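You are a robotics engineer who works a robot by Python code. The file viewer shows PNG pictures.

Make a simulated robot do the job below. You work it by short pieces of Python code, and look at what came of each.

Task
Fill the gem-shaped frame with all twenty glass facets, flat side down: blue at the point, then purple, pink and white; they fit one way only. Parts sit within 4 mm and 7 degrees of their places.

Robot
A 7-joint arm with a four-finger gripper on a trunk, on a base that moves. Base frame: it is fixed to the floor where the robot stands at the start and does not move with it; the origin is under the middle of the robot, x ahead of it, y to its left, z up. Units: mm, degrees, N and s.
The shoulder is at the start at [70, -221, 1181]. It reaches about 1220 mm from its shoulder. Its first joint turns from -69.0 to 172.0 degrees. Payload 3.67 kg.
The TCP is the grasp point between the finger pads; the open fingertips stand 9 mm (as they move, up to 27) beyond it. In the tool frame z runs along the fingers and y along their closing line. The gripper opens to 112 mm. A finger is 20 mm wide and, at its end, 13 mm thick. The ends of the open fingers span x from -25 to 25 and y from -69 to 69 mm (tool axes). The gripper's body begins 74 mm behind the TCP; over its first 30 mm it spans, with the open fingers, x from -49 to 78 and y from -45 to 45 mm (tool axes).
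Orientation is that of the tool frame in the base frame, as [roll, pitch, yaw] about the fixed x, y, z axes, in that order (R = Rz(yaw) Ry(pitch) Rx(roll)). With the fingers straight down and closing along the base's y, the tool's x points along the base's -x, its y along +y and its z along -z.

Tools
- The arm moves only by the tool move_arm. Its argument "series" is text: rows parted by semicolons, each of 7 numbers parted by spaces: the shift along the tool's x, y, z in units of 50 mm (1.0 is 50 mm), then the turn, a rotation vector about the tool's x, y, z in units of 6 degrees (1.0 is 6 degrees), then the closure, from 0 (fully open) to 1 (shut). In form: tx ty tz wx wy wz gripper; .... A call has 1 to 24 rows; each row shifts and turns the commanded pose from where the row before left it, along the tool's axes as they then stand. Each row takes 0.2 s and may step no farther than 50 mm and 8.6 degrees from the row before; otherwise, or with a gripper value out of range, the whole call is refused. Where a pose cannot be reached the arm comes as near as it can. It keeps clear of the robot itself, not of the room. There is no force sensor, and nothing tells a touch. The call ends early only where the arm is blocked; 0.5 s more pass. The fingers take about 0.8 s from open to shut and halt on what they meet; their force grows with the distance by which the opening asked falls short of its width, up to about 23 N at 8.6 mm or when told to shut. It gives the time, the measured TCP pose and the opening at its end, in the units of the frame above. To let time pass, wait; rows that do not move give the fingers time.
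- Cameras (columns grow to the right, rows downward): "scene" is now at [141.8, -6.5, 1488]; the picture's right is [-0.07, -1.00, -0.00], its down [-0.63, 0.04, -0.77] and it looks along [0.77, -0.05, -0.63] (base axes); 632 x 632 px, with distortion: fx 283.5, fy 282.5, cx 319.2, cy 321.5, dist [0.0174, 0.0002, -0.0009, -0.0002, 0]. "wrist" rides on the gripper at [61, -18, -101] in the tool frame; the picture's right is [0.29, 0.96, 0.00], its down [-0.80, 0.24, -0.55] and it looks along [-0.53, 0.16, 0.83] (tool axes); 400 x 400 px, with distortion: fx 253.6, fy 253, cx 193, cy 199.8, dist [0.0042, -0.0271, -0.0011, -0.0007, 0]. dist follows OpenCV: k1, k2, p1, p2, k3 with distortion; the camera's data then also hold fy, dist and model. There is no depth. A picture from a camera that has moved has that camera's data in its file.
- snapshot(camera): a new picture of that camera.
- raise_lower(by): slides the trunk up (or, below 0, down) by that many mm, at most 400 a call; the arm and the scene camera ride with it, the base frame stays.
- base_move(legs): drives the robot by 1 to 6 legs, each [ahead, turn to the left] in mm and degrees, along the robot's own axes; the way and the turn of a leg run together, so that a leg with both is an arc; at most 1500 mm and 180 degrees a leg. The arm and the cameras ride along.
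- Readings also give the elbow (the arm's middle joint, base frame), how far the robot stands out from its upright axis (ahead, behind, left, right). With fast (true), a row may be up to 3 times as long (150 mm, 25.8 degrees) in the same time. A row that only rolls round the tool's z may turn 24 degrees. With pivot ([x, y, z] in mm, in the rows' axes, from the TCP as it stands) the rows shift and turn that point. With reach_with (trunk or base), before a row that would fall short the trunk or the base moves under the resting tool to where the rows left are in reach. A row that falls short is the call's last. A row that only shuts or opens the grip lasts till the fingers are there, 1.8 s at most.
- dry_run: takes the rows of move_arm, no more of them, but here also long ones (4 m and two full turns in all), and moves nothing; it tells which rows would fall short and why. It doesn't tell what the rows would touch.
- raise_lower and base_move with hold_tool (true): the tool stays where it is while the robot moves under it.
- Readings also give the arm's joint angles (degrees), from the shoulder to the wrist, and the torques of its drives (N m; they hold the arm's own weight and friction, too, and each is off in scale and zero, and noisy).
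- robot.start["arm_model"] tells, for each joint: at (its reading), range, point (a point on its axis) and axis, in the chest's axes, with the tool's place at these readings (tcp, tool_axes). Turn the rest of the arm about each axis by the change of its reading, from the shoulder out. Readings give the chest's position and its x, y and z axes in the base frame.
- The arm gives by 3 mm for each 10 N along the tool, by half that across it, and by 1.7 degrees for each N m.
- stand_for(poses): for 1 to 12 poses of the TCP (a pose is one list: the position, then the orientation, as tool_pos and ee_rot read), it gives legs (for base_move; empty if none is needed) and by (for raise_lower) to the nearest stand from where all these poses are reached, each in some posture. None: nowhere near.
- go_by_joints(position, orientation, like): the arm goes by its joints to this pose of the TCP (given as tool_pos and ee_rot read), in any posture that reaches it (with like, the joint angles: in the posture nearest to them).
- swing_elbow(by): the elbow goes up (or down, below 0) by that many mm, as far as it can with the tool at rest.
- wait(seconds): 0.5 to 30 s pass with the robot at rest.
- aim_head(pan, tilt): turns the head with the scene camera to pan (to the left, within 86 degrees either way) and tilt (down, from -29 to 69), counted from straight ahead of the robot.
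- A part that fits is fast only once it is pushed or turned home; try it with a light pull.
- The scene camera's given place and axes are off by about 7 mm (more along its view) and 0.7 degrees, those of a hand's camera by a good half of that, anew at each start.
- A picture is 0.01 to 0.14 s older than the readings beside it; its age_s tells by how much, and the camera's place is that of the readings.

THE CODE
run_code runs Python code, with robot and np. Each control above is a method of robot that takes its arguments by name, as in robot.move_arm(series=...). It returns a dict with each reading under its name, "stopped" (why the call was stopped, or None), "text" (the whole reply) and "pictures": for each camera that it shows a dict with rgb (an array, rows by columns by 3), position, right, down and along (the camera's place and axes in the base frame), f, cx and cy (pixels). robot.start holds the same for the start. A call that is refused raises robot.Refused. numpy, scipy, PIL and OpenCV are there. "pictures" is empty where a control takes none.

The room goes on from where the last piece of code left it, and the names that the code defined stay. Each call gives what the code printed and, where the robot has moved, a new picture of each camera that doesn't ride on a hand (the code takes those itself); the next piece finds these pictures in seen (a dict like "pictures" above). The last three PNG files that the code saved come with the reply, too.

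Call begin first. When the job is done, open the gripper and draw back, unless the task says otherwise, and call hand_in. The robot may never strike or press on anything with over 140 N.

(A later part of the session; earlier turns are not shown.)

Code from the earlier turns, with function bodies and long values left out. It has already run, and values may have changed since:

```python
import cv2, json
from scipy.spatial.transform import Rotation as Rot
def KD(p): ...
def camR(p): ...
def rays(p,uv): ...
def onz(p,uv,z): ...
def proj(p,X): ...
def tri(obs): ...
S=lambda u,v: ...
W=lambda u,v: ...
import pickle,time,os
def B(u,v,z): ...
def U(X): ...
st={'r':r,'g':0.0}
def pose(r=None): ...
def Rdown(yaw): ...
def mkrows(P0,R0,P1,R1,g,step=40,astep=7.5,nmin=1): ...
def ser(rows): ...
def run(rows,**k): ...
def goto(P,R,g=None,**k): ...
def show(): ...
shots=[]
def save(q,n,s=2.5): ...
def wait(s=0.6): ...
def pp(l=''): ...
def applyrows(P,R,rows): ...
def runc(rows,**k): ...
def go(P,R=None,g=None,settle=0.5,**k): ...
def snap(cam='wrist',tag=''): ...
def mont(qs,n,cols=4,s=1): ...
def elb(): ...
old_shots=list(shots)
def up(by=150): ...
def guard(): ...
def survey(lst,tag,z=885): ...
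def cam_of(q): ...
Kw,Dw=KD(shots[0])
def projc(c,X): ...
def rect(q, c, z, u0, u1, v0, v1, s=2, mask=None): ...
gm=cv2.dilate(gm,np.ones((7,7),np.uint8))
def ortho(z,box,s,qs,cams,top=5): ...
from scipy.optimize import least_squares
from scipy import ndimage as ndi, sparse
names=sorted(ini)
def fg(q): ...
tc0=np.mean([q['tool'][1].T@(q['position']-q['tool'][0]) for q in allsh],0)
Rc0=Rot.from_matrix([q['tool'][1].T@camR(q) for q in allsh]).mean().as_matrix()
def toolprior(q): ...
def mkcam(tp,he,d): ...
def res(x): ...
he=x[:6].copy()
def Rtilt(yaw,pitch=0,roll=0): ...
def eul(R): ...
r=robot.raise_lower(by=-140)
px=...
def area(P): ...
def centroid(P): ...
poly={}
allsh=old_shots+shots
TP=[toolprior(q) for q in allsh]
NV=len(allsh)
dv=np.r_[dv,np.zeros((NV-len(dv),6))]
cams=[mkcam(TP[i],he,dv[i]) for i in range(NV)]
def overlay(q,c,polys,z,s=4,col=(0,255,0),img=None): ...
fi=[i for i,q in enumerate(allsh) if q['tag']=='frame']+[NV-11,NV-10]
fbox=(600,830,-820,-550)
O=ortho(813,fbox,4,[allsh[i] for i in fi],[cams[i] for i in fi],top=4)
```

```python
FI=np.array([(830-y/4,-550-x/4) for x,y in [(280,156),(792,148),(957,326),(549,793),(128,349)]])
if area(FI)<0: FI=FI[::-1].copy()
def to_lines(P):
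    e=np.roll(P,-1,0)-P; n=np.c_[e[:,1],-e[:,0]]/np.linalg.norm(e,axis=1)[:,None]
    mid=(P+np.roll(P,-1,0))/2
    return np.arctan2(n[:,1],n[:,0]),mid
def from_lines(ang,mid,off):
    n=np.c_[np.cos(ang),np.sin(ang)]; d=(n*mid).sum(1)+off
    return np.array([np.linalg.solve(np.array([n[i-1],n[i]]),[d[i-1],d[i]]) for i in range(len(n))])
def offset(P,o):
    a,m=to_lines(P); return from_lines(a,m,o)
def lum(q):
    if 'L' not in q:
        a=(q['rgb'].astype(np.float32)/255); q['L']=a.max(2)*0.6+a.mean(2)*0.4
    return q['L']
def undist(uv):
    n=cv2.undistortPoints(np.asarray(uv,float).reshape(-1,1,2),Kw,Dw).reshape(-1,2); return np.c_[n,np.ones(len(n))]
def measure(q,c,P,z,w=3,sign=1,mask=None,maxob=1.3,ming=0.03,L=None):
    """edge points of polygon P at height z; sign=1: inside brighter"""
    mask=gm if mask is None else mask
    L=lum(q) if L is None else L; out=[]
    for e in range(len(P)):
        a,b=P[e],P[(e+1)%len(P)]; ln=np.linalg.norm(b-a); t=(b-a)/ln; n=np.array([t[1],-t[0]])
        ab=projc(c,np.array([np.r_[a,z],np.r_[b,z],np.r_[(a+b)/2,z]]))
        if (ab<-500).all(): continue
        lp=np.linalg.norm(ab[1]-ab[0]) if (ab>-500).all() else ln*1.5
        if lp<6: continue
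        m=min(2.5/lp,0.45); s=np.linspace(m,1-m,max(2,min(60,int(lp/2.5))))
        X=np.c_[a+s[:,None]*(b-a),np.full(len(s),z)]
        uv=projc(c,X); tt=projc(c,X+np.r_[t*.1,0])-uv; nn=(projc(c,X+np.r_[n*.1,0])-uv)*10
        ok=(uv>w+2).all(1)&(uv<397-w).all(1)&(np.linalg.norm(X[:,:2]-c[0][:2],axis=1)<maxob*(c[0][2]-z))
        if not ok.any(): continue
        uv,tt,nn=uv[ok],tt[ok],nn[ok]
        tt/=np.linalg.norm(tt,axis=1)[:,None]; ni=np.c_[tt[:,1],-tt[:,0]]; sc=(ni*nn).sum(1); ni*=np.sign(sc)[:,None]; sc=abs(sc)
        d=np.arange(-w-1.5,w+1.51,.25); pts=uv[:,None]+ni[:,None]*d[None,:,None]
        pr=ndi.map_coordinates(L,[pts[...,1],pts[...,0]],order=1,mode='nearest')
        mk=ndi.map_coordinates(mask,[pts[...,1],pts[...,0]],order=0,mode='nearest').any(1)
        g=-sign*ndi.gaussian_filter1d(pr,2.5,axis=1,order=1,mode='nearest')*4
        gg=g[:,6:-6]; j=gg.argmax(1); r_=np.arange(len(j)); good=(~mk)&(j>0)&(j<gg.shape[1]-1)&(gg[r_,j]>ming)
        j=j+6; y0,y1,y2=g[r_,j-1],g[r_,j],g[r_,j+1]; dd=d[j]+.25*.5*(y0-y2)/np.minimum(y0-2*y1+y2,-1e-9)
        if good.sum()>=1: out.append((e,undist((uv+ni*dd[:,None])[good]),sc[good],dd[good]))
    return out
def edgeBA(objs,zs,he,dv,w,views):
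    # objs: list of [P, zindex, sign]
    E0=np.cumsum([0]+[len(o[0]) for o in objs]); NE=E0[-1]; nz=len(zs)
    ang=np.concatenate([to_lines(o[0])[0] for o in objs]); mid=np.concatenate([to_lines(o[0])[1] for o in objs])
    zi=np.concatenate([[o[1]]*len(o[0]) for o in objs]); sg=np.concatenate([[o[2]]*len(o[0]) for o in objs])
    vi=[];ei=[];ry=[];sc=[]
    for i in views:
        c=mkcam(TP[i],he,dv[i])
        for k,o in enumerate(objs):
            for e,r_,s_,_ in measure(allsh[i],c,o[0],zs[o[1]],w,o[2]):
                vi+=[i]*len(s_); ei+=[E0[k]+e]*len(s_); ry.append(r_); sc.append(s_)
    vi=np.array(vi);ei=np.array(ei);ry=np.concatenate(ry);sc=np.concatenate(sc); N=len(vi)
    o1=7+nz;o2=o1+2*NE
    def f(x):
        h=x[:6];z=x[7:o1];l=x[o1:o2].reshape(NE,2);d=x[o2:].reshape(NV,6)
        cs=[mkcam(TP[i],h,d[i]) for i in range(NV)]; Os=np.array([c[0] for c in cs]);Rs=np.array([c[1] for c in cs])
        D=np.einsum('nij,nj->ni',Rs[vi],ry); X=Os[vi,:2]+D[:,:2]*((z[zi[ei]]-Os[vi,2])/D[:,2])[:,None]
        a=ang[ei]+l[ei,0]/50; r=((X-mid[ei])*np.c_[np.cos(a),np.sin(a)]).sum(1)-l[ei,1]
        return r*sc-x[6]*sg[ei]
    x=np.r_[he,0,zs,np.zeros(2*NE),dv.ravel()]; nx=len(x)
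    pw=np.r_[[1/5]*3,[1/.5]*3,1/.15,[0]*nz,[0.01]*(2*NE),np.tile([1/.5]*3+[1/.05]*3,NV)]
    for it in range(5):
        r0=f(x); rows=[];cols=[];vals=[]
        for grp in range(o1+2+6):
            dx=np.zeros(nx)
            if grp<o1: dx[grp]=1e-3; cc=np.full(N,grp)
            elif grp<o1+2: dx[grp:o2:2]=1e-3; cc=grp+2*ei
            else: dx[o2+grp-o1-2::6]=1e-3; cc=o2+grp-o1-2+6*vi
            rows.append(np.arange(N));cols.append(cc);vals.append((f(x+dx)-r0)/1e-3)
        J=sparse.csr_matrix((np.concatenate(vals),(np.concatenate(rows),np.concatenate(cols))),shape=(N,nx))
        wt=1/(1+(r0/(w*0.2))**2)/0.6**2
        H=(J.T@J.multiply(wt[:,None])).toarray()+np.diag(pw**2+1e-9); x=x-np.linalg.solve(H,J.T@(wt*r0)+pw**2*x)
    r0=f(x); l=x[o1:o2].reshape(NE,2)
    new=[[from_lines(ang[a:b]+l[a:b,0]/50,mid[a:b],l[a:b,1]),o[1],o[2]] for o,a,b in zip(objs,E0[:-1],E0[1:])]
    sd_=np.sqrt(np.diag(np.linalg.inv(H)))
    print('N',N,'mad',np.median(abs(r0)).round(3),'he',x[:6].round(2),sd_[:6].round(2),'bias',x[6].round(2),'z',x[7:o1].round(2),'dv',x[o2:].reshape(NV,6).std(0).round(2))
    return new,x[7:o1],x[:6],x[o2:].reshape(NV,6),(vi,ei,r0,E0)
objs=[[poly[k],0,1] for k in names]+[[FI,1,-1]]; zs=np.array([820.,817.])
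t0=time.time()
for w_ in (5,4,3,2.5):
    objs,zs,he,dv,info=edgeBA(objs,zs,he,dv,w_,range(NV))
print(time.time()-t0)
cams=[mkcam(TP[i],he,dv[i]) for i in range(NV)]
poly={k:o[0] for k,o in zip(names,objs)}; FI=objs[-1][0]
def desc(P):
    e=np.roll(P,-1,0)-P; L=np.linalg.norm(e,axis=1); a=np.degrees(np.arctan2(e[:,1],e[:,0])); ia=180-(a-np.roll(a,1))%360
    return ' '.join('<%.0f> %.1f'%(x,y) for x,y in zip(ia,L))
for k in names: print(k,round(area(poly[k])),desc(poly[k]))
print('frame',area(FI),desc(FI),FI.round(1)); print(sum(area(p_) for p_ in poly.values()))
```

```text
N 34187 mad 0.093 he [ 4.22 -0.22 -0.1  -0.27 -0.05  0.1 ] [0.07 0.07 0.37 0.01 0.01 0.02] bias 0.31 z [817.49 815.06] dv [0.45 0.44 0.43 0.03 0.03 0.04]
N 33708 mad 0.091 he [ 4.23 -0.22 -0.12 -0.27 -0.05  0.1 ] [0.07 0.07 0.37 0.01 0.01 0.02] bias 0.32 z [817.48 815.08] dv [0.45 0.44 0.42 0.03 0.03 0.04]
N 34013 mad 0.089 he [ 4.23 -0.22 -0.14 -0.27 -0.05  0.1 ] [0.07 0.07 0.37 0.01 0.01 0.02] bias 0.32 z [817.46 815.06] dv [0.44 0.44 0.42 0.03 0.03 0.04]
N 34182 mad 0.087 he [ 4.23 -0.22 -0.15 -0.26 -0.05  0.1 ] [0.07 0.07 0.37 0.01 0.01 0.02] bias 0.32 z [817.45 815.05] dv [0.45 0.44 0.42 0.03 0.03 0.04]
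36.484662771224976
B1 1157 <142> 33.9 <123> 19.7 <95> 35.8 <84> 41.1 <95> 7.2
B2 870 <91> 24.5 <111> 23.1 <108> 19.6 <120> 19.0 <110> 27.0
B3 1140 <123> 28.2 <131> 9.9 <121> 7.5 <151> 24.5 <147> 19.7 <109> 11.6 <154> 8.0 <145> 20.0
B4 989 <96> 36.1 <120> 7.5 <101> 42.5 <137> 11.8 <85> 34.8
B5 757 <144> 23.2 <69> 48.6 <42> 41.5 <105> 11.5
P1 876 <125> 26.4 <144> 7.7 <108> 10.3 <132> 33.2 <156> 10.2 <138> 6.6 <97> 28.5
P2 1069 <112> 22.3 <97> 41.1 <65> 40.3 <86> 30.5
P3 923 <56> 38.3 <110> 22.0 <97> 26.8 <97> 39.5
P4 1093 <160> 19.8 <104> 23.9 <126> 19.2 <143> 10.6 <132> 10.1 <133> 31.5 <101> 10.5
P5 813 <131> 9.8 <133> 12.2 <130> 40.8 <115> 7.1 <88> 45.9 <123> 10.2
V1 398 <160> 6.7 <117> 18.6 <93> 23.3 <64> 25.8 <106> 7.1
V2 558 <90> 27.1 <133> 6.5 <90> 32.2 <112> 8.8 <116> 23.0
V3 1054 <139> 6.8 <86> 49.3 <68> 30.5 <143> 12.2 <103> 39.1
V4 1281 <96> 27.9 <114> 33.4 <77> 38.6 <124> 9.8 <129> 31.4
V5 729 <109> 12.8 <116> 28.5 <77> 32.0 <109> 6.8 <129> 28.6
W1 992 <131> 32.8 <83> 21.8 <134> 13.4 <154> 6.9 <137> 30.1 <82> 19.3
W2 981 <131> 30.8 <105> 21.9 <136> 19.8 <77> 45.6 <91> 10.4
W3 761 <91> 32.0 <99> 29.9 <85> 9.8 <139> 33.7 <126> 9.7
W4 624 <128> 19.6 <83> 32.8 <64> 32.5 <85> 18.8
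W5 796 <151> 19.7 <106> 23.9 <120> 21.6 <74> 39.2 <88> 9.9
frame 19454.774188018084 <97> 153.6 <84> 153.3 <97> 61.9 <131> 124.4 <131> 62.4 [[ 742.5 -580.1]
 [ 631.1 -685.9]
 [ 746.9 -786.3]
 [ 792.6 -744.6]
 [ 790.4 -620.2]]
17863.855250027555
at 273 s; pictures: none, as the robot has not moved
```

```python
pickle.dump(dict(poly=poly,FI=FI,he=he,tc0=tc0,Rc0=Rc0,zs=zs),open('model.pkl','wb'))
def R2(a): return np.array([[np.cos(a),-np.sin(a)],[np.sin(a),np.cos(a)]])
C0={k:centroid(poly[k]) for k in names}; loc={k:poly[k]-C0[k] for k in names}
def place(k,p,L=None): return (loc if L is None else L)[k]@R2(p[2]).T+p[:2]
def normals(P):
    e=np.roll(P,-1,0)-P; return np.c_[e[:,1],-e[:,0]]/np.linalg.norm(e,axis=1)[:,None]
def sep(A,Bq):
    na=normals(A); nb=normals(Bq)
    return max(((Bq@na.T).min(0)-(A*na).sum(1)).max(),((A@nb.T).min(0)-(Bq*nb).sum(1)).max())
def inside(A,F):
    n=normals(F); return ((F*n).sum(1)-(A@n.T).max(0)).min()
def rigid(a,b):
    ca,cb=a.mean(0),b.mean(0); H=(a-ca).T@(b-cb); t=np.arctan2(H[0,1]-H[1,0],H[0,0]+H[1,1]); return np.r_[cb-R2(t)@ca,t]
dl=0.58
big={k:offset(loc[k],dl) for k in names}; Fb=offset(FI,-0.3)
EL={k:np.linalg.norm(np.roll(big[k],-1,0)-big[k],axis=1) for k in names}
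nF=normals(Fb); dF=(Fb*nF).sum(1)
best=[{}]; sols=[]; cnt=[0]
def openedges(pl):
    PP={k:place(k,p,big) for k,p in pl.items()}; out=[]
    for k,P in PP.items():
        for e in range(len(P)):
            a,b=P[e],P[(e+1)%len(P)]
            if ((abs(dF-nF@a)<2)&(abs(dF-nF@b)<2)).any(): continue
            if any((np.linalg.norm(Q-b,axis=1)+np.linalg.norm(np.roll(Q,-1,0)-a,axis=1)).min()<4 for j,Q in PP.items() if j!=k): continue
            out.append((a,b))
    return out,PP
def dfs(pl):
    cnt[0]+=1
    if len(pl)>len(best[0]): best[0]=dict(pl)
    if len(pl)==20: sols.append(dict(pl)); return
    if cnt[0]>3000: return
    oe,PP=openedges(pl); V=np.concatenate(list(PP.values())); opts=[]
    for a,b in oe:
        ln=np.linalg.norm(b-a)
        if ln<15: continue
        c=[]
        for k in names:
            if k in pl: continue
            for e in np.nonzero(abs(EL[k]-ln)<1.0)[0]:
                p_=rigid(big[k][[e,(e+1)%len(big[k])]],np.array([b,a])); Q=place(k,p_,big)
                D=np.linalg.norm(Q[:,None]-V[None],axis=2); i,j=np.nonzero(D<1.8); p_=rigid(big[k][i],V[j]); Q=place(k,p_,big)
                if inside(Q,Fb)>-1.6 and all(sep(Q,P)>-1.3 for P in PP.values()): c.append((k,p_))
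        opts.append(c)
        if not c: return
    if not opts: return
    for k,p_ in min(opts,key=len): dfs({**pl,k:p_})
tip=Fb[1]; dirn=(Fb[2]-Fb[1])/np.linalg.norm(Fb[2]-Fb[1])
for k in names[:5]:
    for e in range(len(big[k])):
        p_=rigid(big[k][[e,(e+1)%len(big[k])]],np.array([tip,tip+dirn*EL[k][e]]))
        if inside(place(k,p_,big),Fb)>-1.5: dfs({k:p_})
print(cnt,len(sols),len(best[0]),list(best[0]))
COL=dict(B=(40,80,220),V=(130,50,190),P=(230,100,150),W=(220,220,220))
def topx(P,bx=fbox,s=4): return np.c_[(bx[3]-P[:,1])*s-.5,(bx[1]-P[:,0])*s-.5]
def draw(pl,n='a.png',extra=(),s=5):
    a=np.zeros((230*s,270*s,3),np.uint8)
    cv2.polylines(a,[np.round(topx(FI,s=s)*16).astype(np.int32)],True,(255,255,0),1,cv2.LINE_AA,4)
    for k,p_ in pl.items():
        cv2.fillPoly(a,[np.round(topx(place(k,p_),s=s)*16).astype(np.int32)],COL[k[0]],cv2.LINE_AA,4)
        c=topx(p_[None,:2],s=s)[0]; cv2.putText(a,k,(int(c[0])-18,int(c[1])+8),0,0.9,(0,0,0),2)
    for P in extra: cv2.polylines(a,[np.round(topx(P,s=s)*16).astype(np.int32)],True,(0,255,0),1,cv2.LINE_AA,4)
    if n: save(a,n,1)
    return a
_=draw(best[0])
```

```text
[23] 0 9 ['B4', 'B1', 'B5', 'B2', 'B3', 'V1', 'V2', 'P1', 'V5']
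at 273 s; pictures: a.png
```

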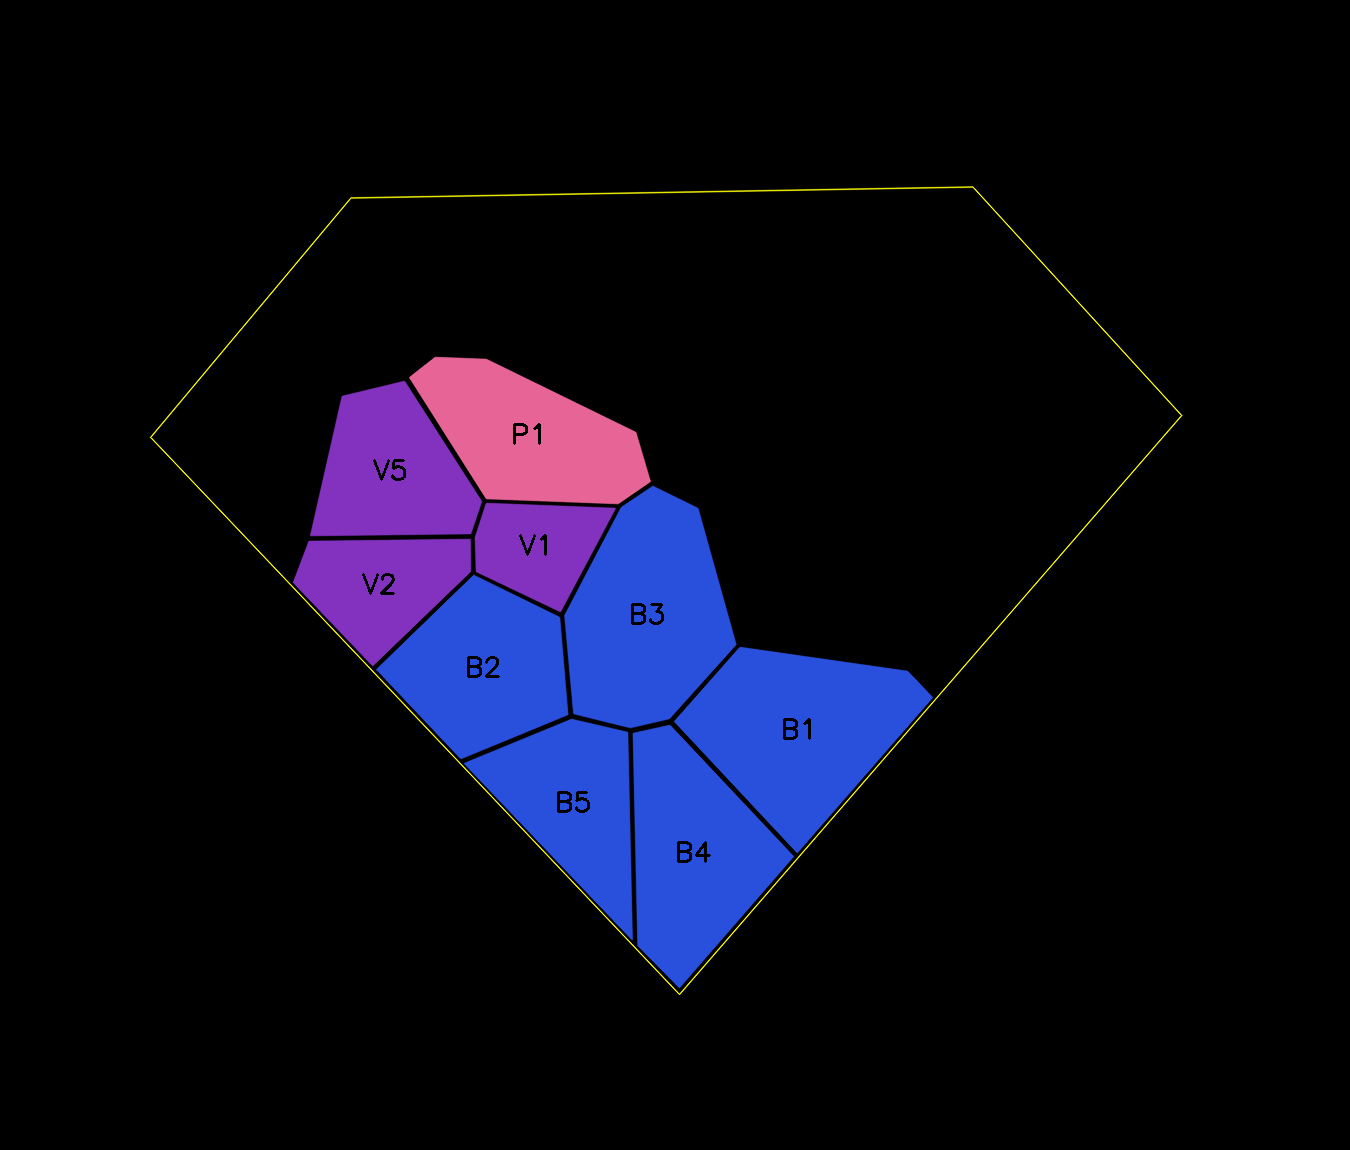

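```python
def dfs(pl):
    cnt[0]+=1
    if len(pl)>len(best[0]): best[0]=dict(pl)
    if len(pl)==20: sols.append(dict(pl)); return
    if cnt[0]>1500: return
    oe,PP=openedges(pl); V=np.concatenate(list(PP.values())); opts=[]
    for a,b in oe:
        ln=np.linalg.norm(b-a)
        if ln<15: continue
        c=[]
        for k in names:
            if k in pl: continue
            for e in np.nonzero(abs(EL[k]-ln)<1.0)[0]:
                p_=rigid(big[k][[e,(e+1)%len(big[k])]],np.array([b,a])); Q=place(k,p_,big)
                D=np.linalg.norm(Q[:,None]-V[None],axis=2); i,j=np.nonzero(D<1.8); p_=rigid(big[k][i],V[j]); Q=place(k,p_,big)
                if inside(Q,Fb)>-1.6 and all(sep(Q,P)>-1.3 for P in PP.values()): c.append((k,p_))
        if c: opts.append(c)
    if not opts: return
    for k,p_ in min(opts,key=len): dfs({**pl,k:p_})
cnt[0]=0; dfs({k:best[0][k] for k in ['B4','B1','B5','B2','B3']})
print(cnt,len(sols),len(best[0]),[k for k in names if k not in best[0]])
_=draw(best[0])
```

```text
[96] 1 20 []
at 273 s; pictures: a.png
```

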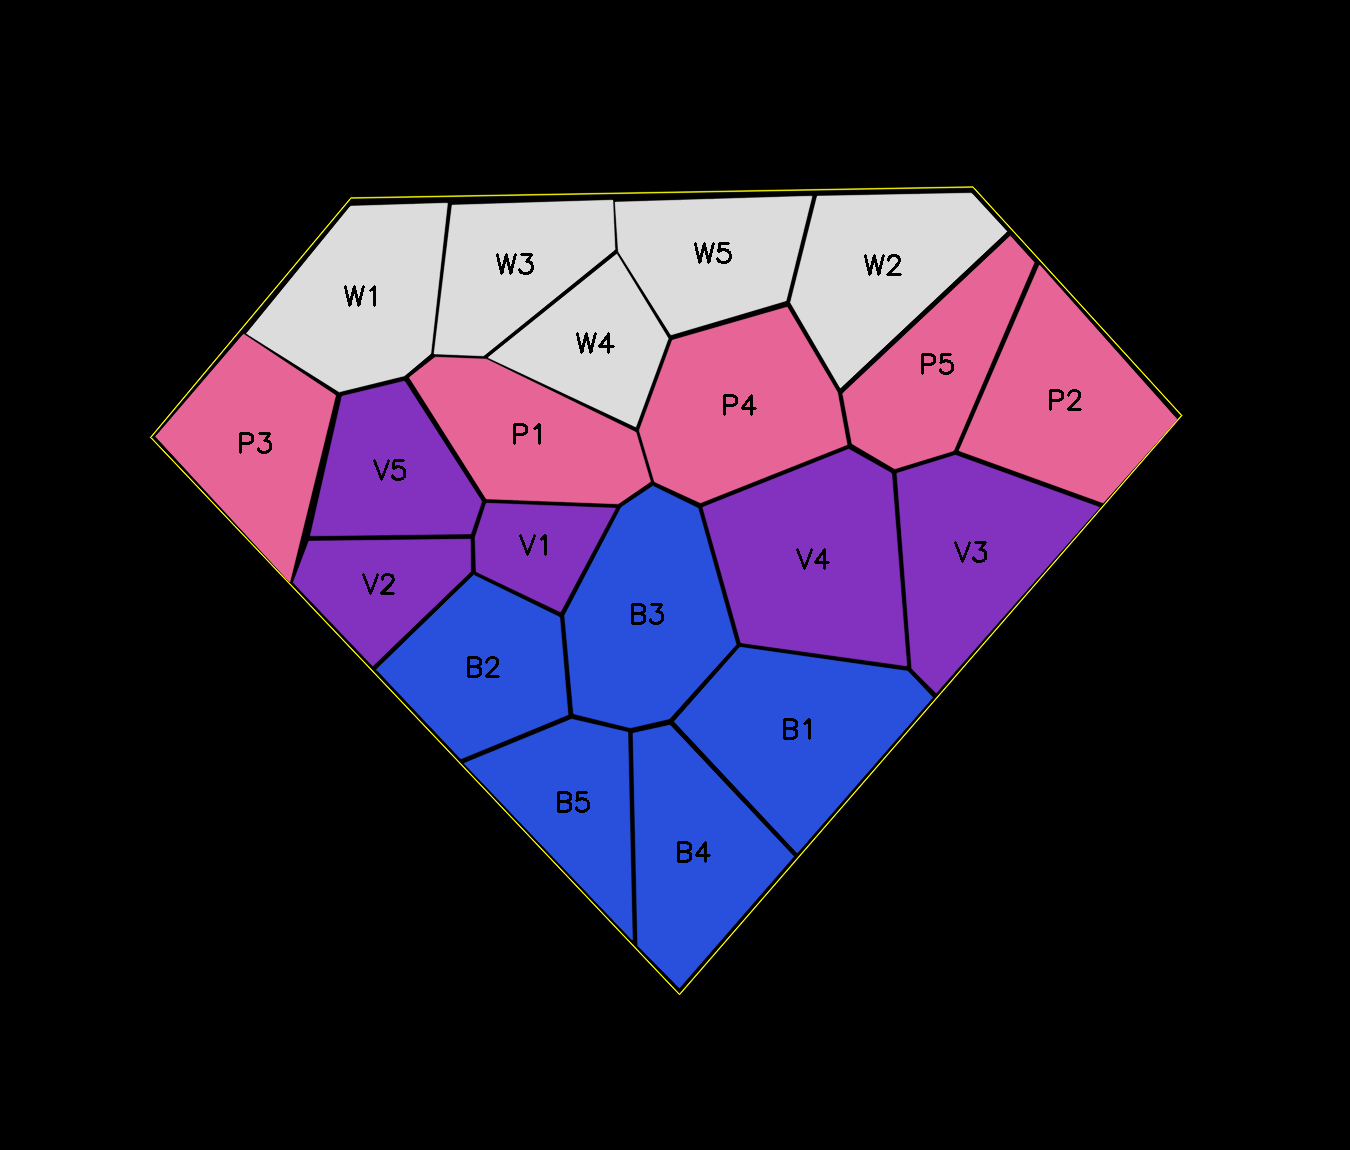

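```python
lay0=dict(sols[0])
P=poly['P3']; e=0; a,b=P[0],P[1]; t=(b-a)/np.linalg.norm(b-a)
Q=place('P3',lay0['P3']); print(Q.round(1))
P3n=np.insert(P,1,a+t*9+np.array([t[1],-t[0]])*0.7-np.array([t[1],-t[0]])*0.0,0); P3n[0]-=np.array([t[1],-t[0]])*0.2
objs[names.index('P3')][0]=P3n
for w_ in (2.5,2.5): objs,zs,he,dv,info=edgeBA(objs,zs,he,dv,w_,range(NV))
cams=[mkcam(TP[i],he,dv[i]) for i in range(NV)]
poly={k:o[0] for k,o in zip(names,objs)}; FI=objs[-1][0]; print(desc(poly['P3']))
C0={k:centroid(poly[k]) for k in names}; loc={k:poly[k]-C0[k] for k in names}
# edge pairs
PP={k:place(k,lay0[k]) for k in names}; pairs=[]; walls=[]; nF=normals(FI); dF=(FI*nF).sum(1)
for k in names:
    P=PP[k]
    for e in range(len(P)):
        a,b=P[e],P[(e+1)%len(P)]; m=(abs(dF-nF@a)<2.5)&(abs(dF-nF@b)<2.5)
        if m.any(): walls.append((k,e,m.argmax())); continue
        d,j,f=min((np.linalg.norm(Q[(f+1)%len(Q)]-a)+np.linalg.norm(Q[f]-b),j,f) for j,Q in PP.items() if j!=k for f in range(len(Q)))
        assert d<7,(k,e,d); pairs.append((k,e,j,f))
def gaps(lay,F=None):
    F=FI if F is None else F; nF=normals(F); dF=(F*nF).sum(1)
    PP={k:place(k,lay[k]) for k in lay}; NN={k:normals(P) for k,P in PP.items()}; g=[];h=[]
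    for k,e,j,f in pairs:
        n=NN[k][e] if True else 0
        g+=[(PP[j][f]-PP[k][(e+1)%len(PP[k])])@n,(PP[j][(f+1)%len(PP[j])]-PP[k][e])@n]
    for k,e,w_ in walls: h+=[dF[w_]-nF[w_]@PP[k][e],dF[w_]-nF[w_]@PP[k][(e+1)%len(PP[k])]]
    return np.array(g),np.array(h)
def f(x):
    g,h=gaps(dict(zip(names,x[2:].reshape(20,3)))); return np.r_[g-x[0],(h-x[1])*1.4]
sol=least_squares(f,np.r_[1.2,1,np.array([lay0[k] for k in names]).ravel()]); print(sol.x[:2],sol.fun.std(),abs(sol.fun).max())
lay=dict(zip(names,sol.x[2:].reshape(20,3))); _=draw(lay)
# heights: test the top polygon (scale s, height h) and the foot
def score(z,s,sgn,near=False):
    tot=[]
    for i in range(NV):
        L=lum(allsh[i]); c=cams[i]
        for k in names:
            P=C0[k]+loc[k]*s; n=normals(P); M=(P+np.roll(P,-1,0))/2
            d=c[0][:2]-M; ob=np.linalg.norm(d,axis=1)/(c[0][2]-z)
            ok=(ob<1.3)
            if near: ok&=((d*n).sum(1)/(c[0][2]-z)>0.6)
            if not ok.any(): continue
            a=projc(c,np.c_[M+n*.5,np.full(len(M),z)])[ok]; b=projc(c,np.c_[M-n*.5,np.full(len(M),z)])[ok]
            v=(a>3).all(1)&(a<396).all(1)
            if not v.any(): continue
            a,b=a[v],b[v]; v=gm[a[:,1].astype(int),a[:,0].astype(int)]==0; a,b=a[v],b[v]
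            im_=allsh[i]['rgb']
            tot+=list(sum(abs(ndi.map_coordinates(im_[...,ch],a.T[::-1],order=1,output=float)-ndi.map_coordinates(im_[...,ch],b.T[::-1],order=1,output=float)) for ch in range(3)))
    return np.mean(tot)
for s_ in (.35,.4,.45,.5): print(s_,[round(score(z,s_,1),1) for z in (819.5,820.5,821.5,822.5,823.5)])
print([(z,round(score(z,1,1,True),1)) for z in np.arange(805.5,811.6,.5)])
```

```text
[[ 713.7 -607.9]
 [ 751.  -617.1]
 [ 763.1 -598.7]
 [ 742.8 -581.2]]
N 34172 mad 0.086 he [ 4.23 -0.22 -0.15 -0.26 -0.05  0.1 ] [0.07 0.07 0.37 0.01 0.01 0.02] bias 0.32 z [817.45 815.05] dv [0.45 0.44 0.42 0.03 0.03 0.04]
N 34137 mad 0.086 he [ 4.23 -0.22 -0.15 -0.26 -0.05  0.1 ] [0.07 0.07 0.37 0.01 0.01 0.02] bias 0.32 z [817.45 815.05] dv [0.45 0.44 0.42 0.03 0.03 0.04]
<65> 8.8 <171> 29.0 <111> 21.8 <97> 26.8 <97> 38.2
[0.80994584 1.49908915] 0.08189118768611048 0.21450489545173526
0.35 [np.float64(10.3), np.float64(8.8), np.float64(8.0), np.float64(8.3), np.float64(9.3)]
0.4 [np.float64(14.4), np.float64(12.7), np.float64(11.5), np.float64(11.2), np.float64(11.7)]
0.45 [np.float64(19.4), np.float64(18.0), np.float64(16.7), np.float64(15.7), np.float64(15.3)]
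0.5 [np.float64(25.5), np.float64(24.4), np.float64(23.2), np.float64(22.0), np.float64(21.0)]
[(np.float64(805.5), np.float64(13.0)), (np.float64(806.0), np.float64(14.7)), (np.float64(806.5), np.float64(15.3)), (np.float64(807.0), np.float64(14.3)), (np.float64(807.5), np.float64(12.0)), (np.float64(808.0), np.float64(9.2)), (np.float64(808.5), np.float64(7.3)), (np.float64(809.0), np.float64(6.5)), (np.float64(809.5), np.float64(6.3)), (np.float64(810.0), np.float64(6.4)), (np.float64(810.5), np.float64(6.3)), (np.float64(811.0), np.float64(6.1)), (np.float64(811.5), np.float64(5.9))]
at 273 s; pictures: a.png
```

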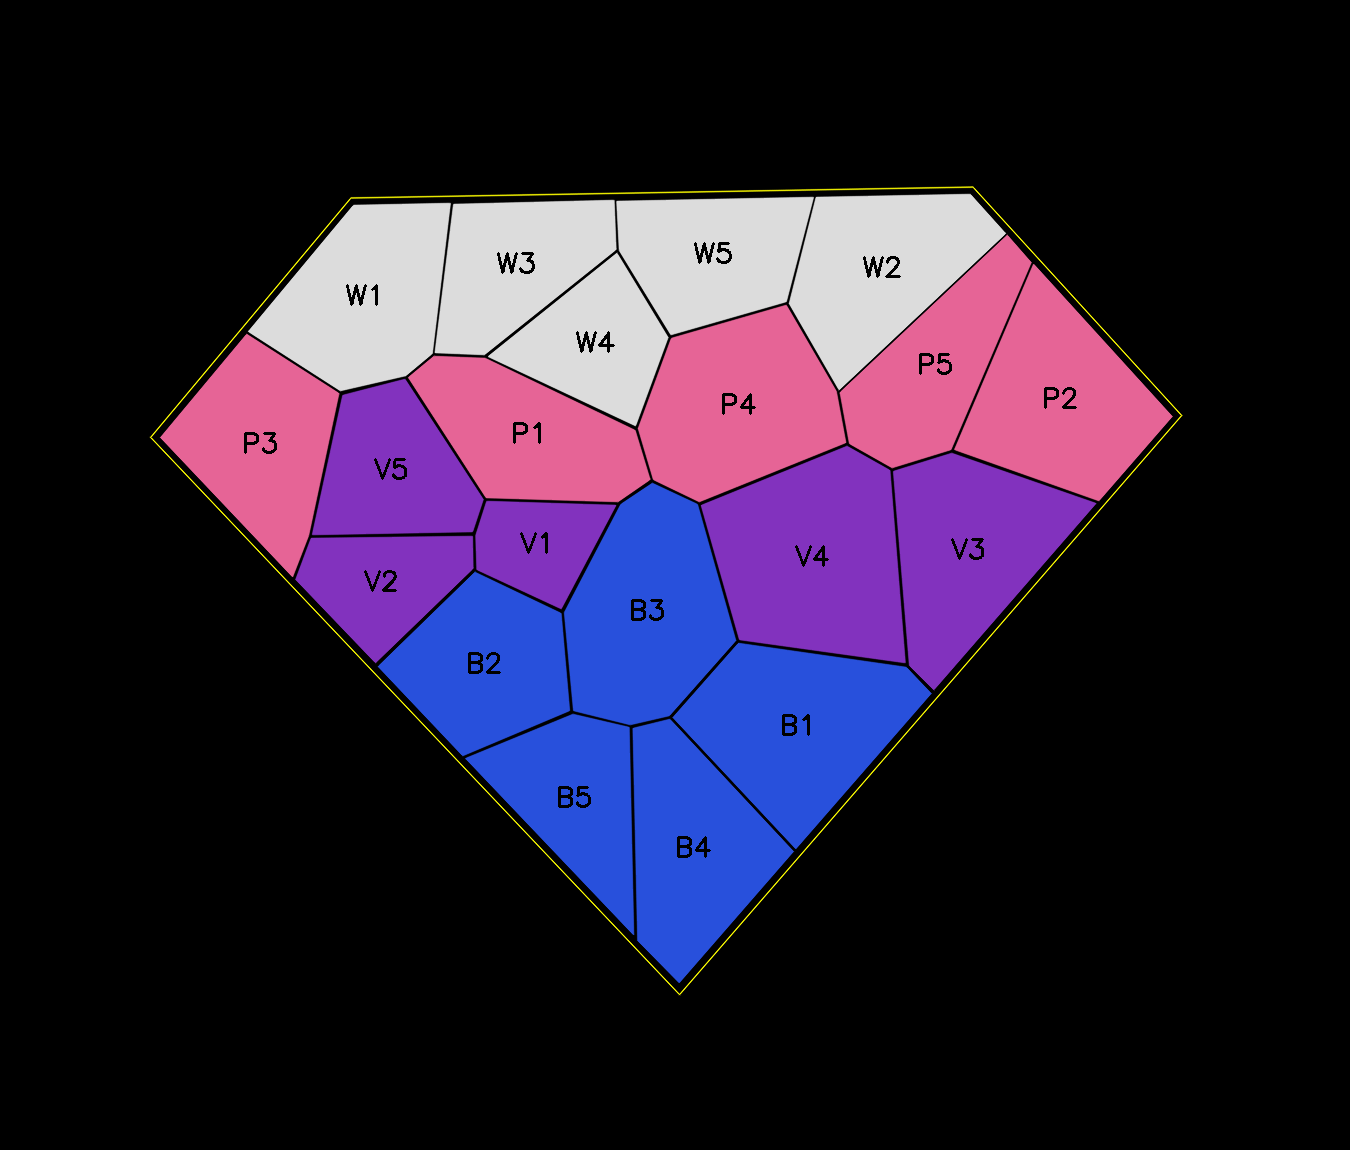

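```python
for s_ in (.45,.5,.55,.6): print(s_,[float(round(score(z,s_,1),1)) for z in (817.5,818.25,819,819.75,820.5,821.25)])
go(B(1030,-640,930),Rdown(0)); print(elb(),st['r']['joint angles'])
fs=[]
for g in (0.4,0.55,0.65,0.75,0.85,1.0):
    st['g']=g; runc([[0,0,0,0,0,0,g]]); wait(.6); print(g,st['r']['width']); fs.append(snap(tag='fing'))
mont(fs,'a.png',cols=3,s=1.4)
```

```text
0.45 [20.3, 20.4, 20.1, 19.1, 18.0, 17.0]
0.5 [24.5, 25.3, 25.6, 25.4, 24.4, 23.5]
0.55 [25.7, 27.7, 29.3, 30.3, 30.2, 29.0]
0.6 [21.1, 23.3, 25.5, 27.2, 27.9, 27.4]
[ 613. -501. 1349.] [132.5, 18.8, -9.2, 68.5, -6.4, -61.7, -18.0]
0.4 66.8
0.55 50.1
0.65 38.7
0.75 28.0
0.85 16.6
1.0 0.3
at 283 s; pictures: scene, a.png
```

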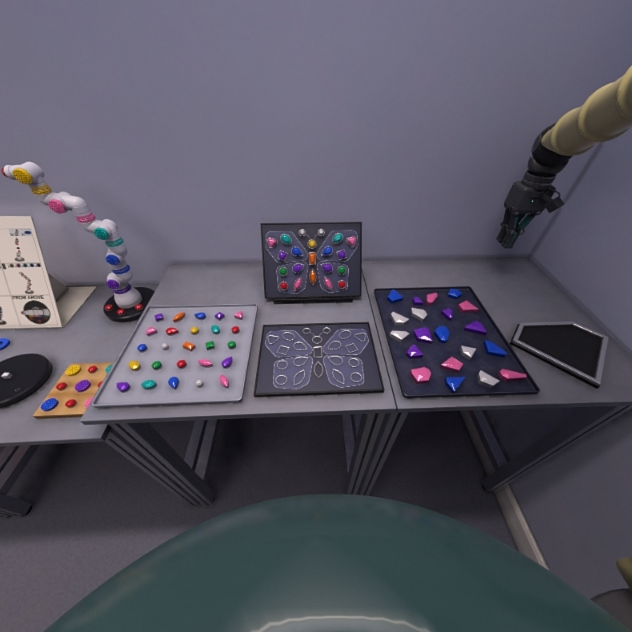

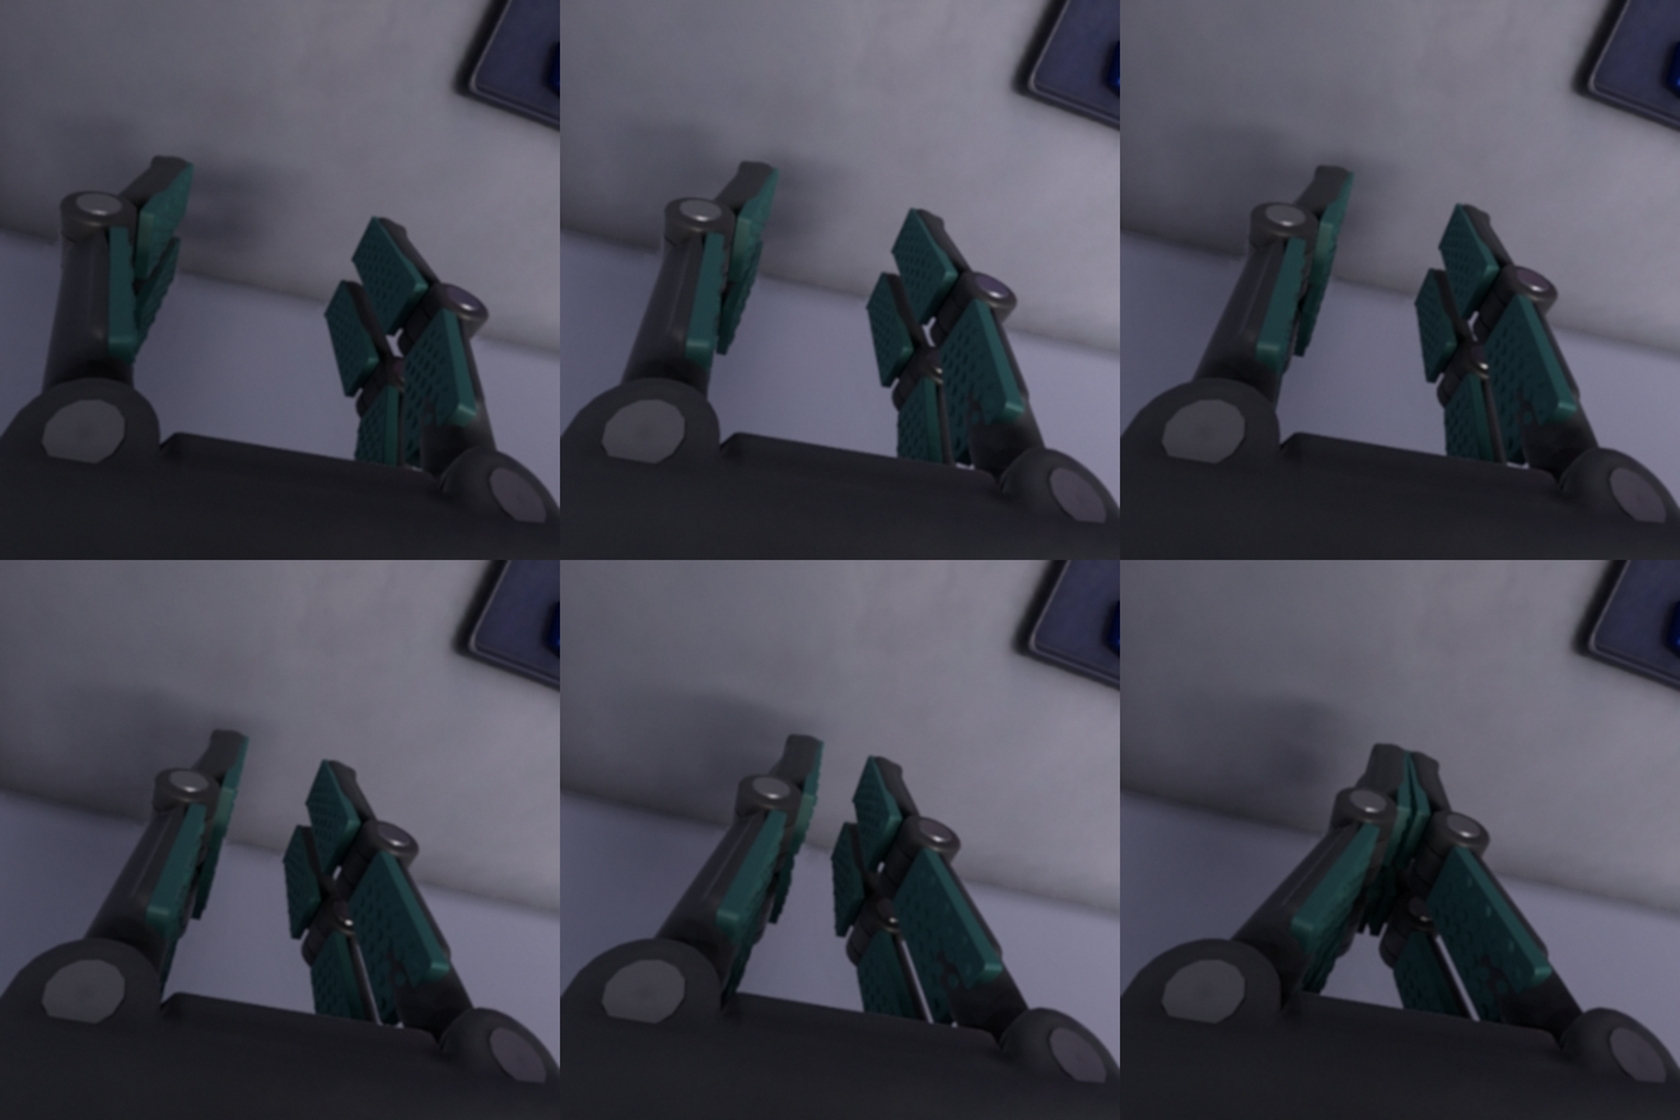

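```python
shots[:]=[q for q in shots if q['tag']!='fing']
camT=(tc0+he[:3],Rot.from_rotvec(np.radians(he[3:6])).as_matrix()@Rc0)
def padov(q,zt,s=8,crop=(110,100,290,250)):
    a=cv2.resize(np.clip(q['rgb'].astype(float)*1.8,0,255).astype(np.uint8),None,fx=s,fy=s,interpolation=cv2.INTER_CUBIC)
    for sy in (-1,1):
        for x0,x1 in ((5,25),(-25,-5)):
            y=sy*q['w']/2; uv=projc(camT,np.array([[x0,y,zt-30],[x0,y,zt],[x1,y,zt],[x1,y,zt-30]]))
            cv2.polylines(a,[np.round(((uv+.5)*s-.5)*16).astype(np.int32)],False,(255,255,0),1,cv2.LINE_AA,4)
    return a[crop[1]*s:crop[3]*s,crop[0]*s:crop[2]*s]
save(padov(fs[3],26),'a.png',1); save(padov(fs[1],24),'b.png',1)
```

```text
at 283 s; pictures: a.png, b.png
```

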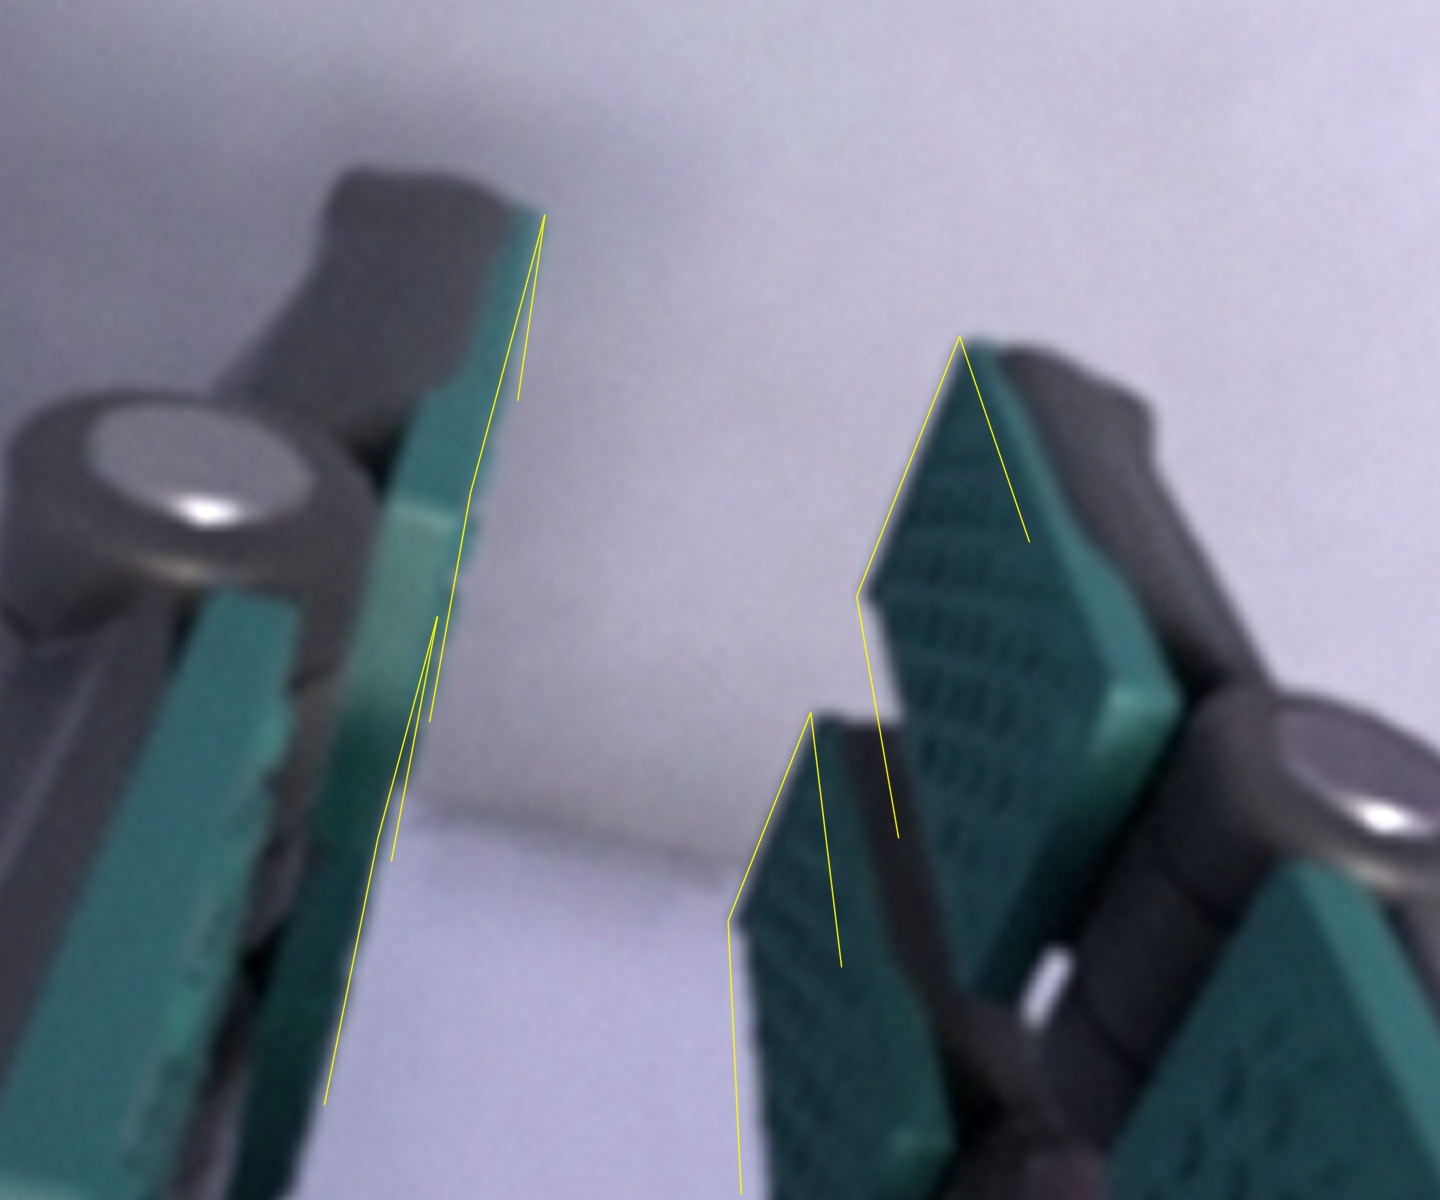

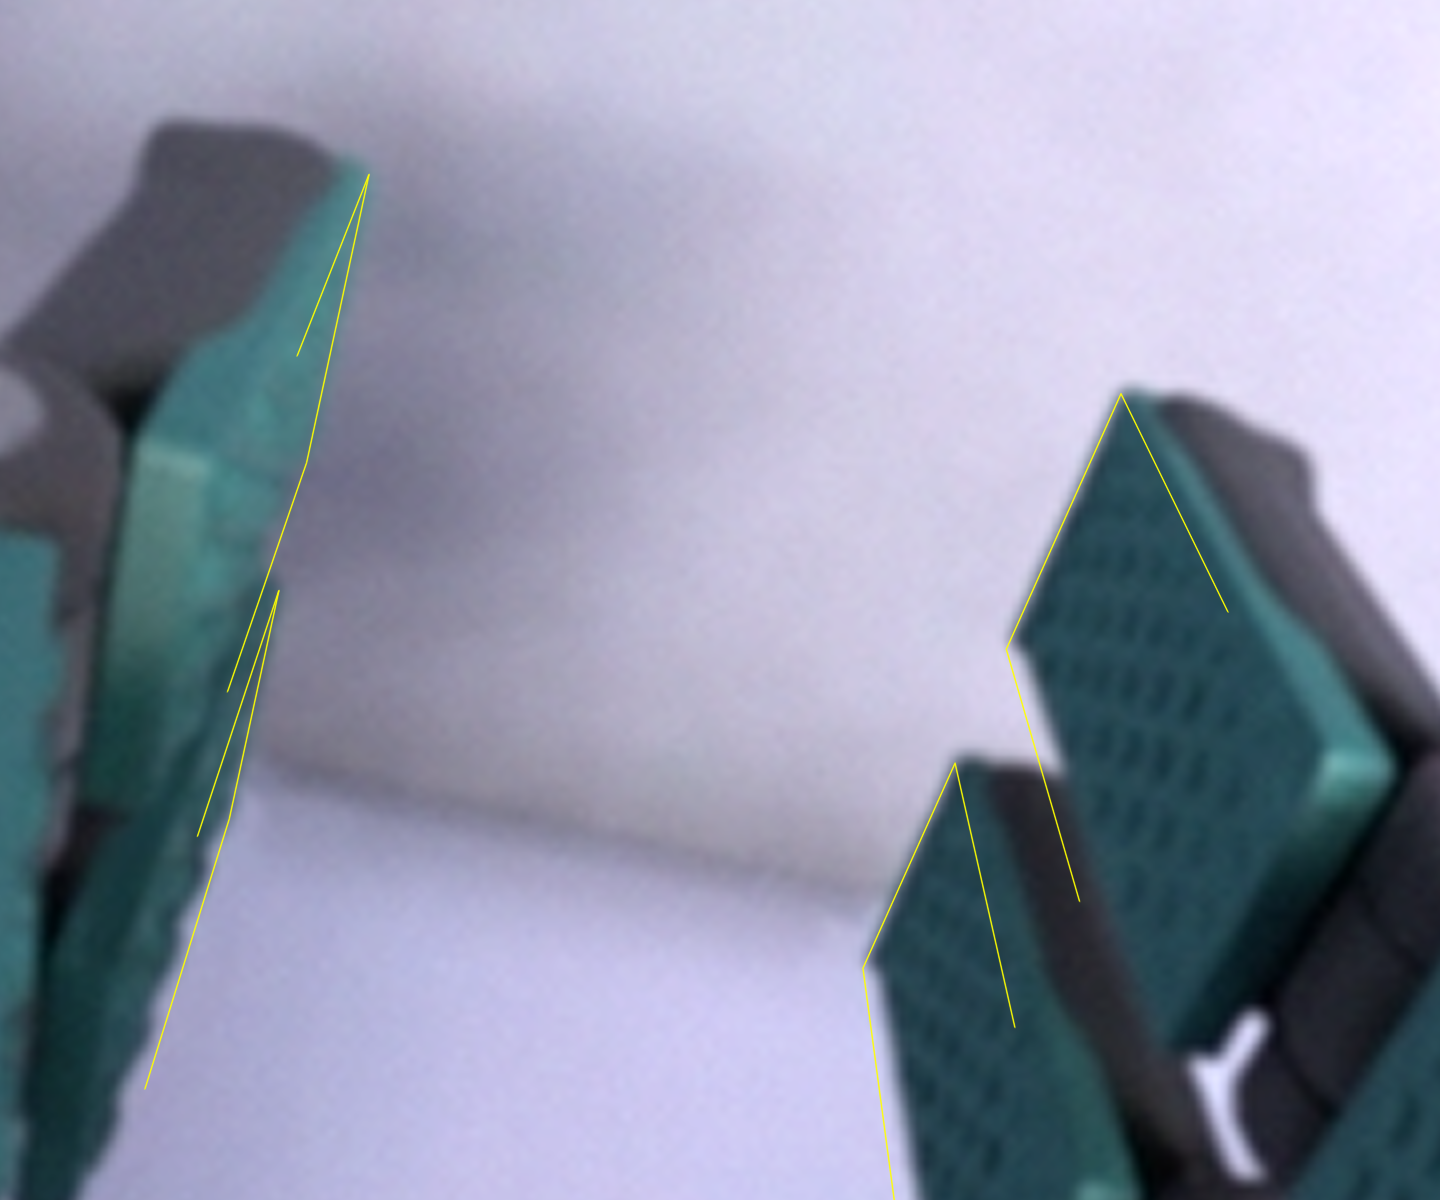

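```python
fm=[]; fq=[]
for g in list(np.arange(0.88,0.39,-0.03)):
    st['g']=g; runc([[0,0,0,0,0,0,g]]); wait(.5); q=snap(tag='fing'); shots.pop(); fq.append((g,q))
fq.append((1.0,fs[-1]))
print([(round(float(g),2),q['w']) for g,q in fq])
def fmask(q):
    a=cv2.GaussianBlur(q['rgb'].astype(np.float32),(0,0),0.7)
    m=((a[...,1]-a[...,0]>6)|(a.max(2)<68)); m[:95,300:]=0
    m=cv2.morphologyEx(m.astype(np.uint8),cv2.MORPH_CLOSE,np.ones((5,5),np.uint8))
    m[-1,:]=1
    n,lab=cv2.connectedComponents(m); m=(lab==lab[390,200])
    n,lab,s_,_=cv2.connectedComponentsWithStats((~m).astype(np.uint8))
    for l in range(1,n):
        if s_[l,4]<2500: m[lab==l]=1
    return m.astype(np.uint8)
fm=[(q['w'],fmask(q)) for g,q in fq]
ims=[]
for (g,q),(w_,m) in list(zip(fq,fm))[::2]:
    a=q['rgb'].copy(); cs,_=cv2.findContours(m,cv2.RETR_LIST,cv2.CHAIN_APPROX_NONE); cv2.drawContours(a,cs,-1,(255,255,0),1); ims.append(a)
mont(ims,'a.png',cols=3,s=1.2)
```

```text
[(0.88, 14.0), (0.85, 16.9), (0.82, 20.1), (0.79, 24.2), (0.76, 26.8), (0.73, 30.1), (0.7, 33.8), (0.67, 36.7), (0.64, 40.0), (0.61, 44.0), (0.58, 47.1), (0.55, 49.7), (0.52, 53.9), (0.49, 57.2), (0.46, 60.2), (0.43, 63.9), (0.4, 67.1), (1.0, 0.3)]
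at 303 s; pictures: scene, a.png
```

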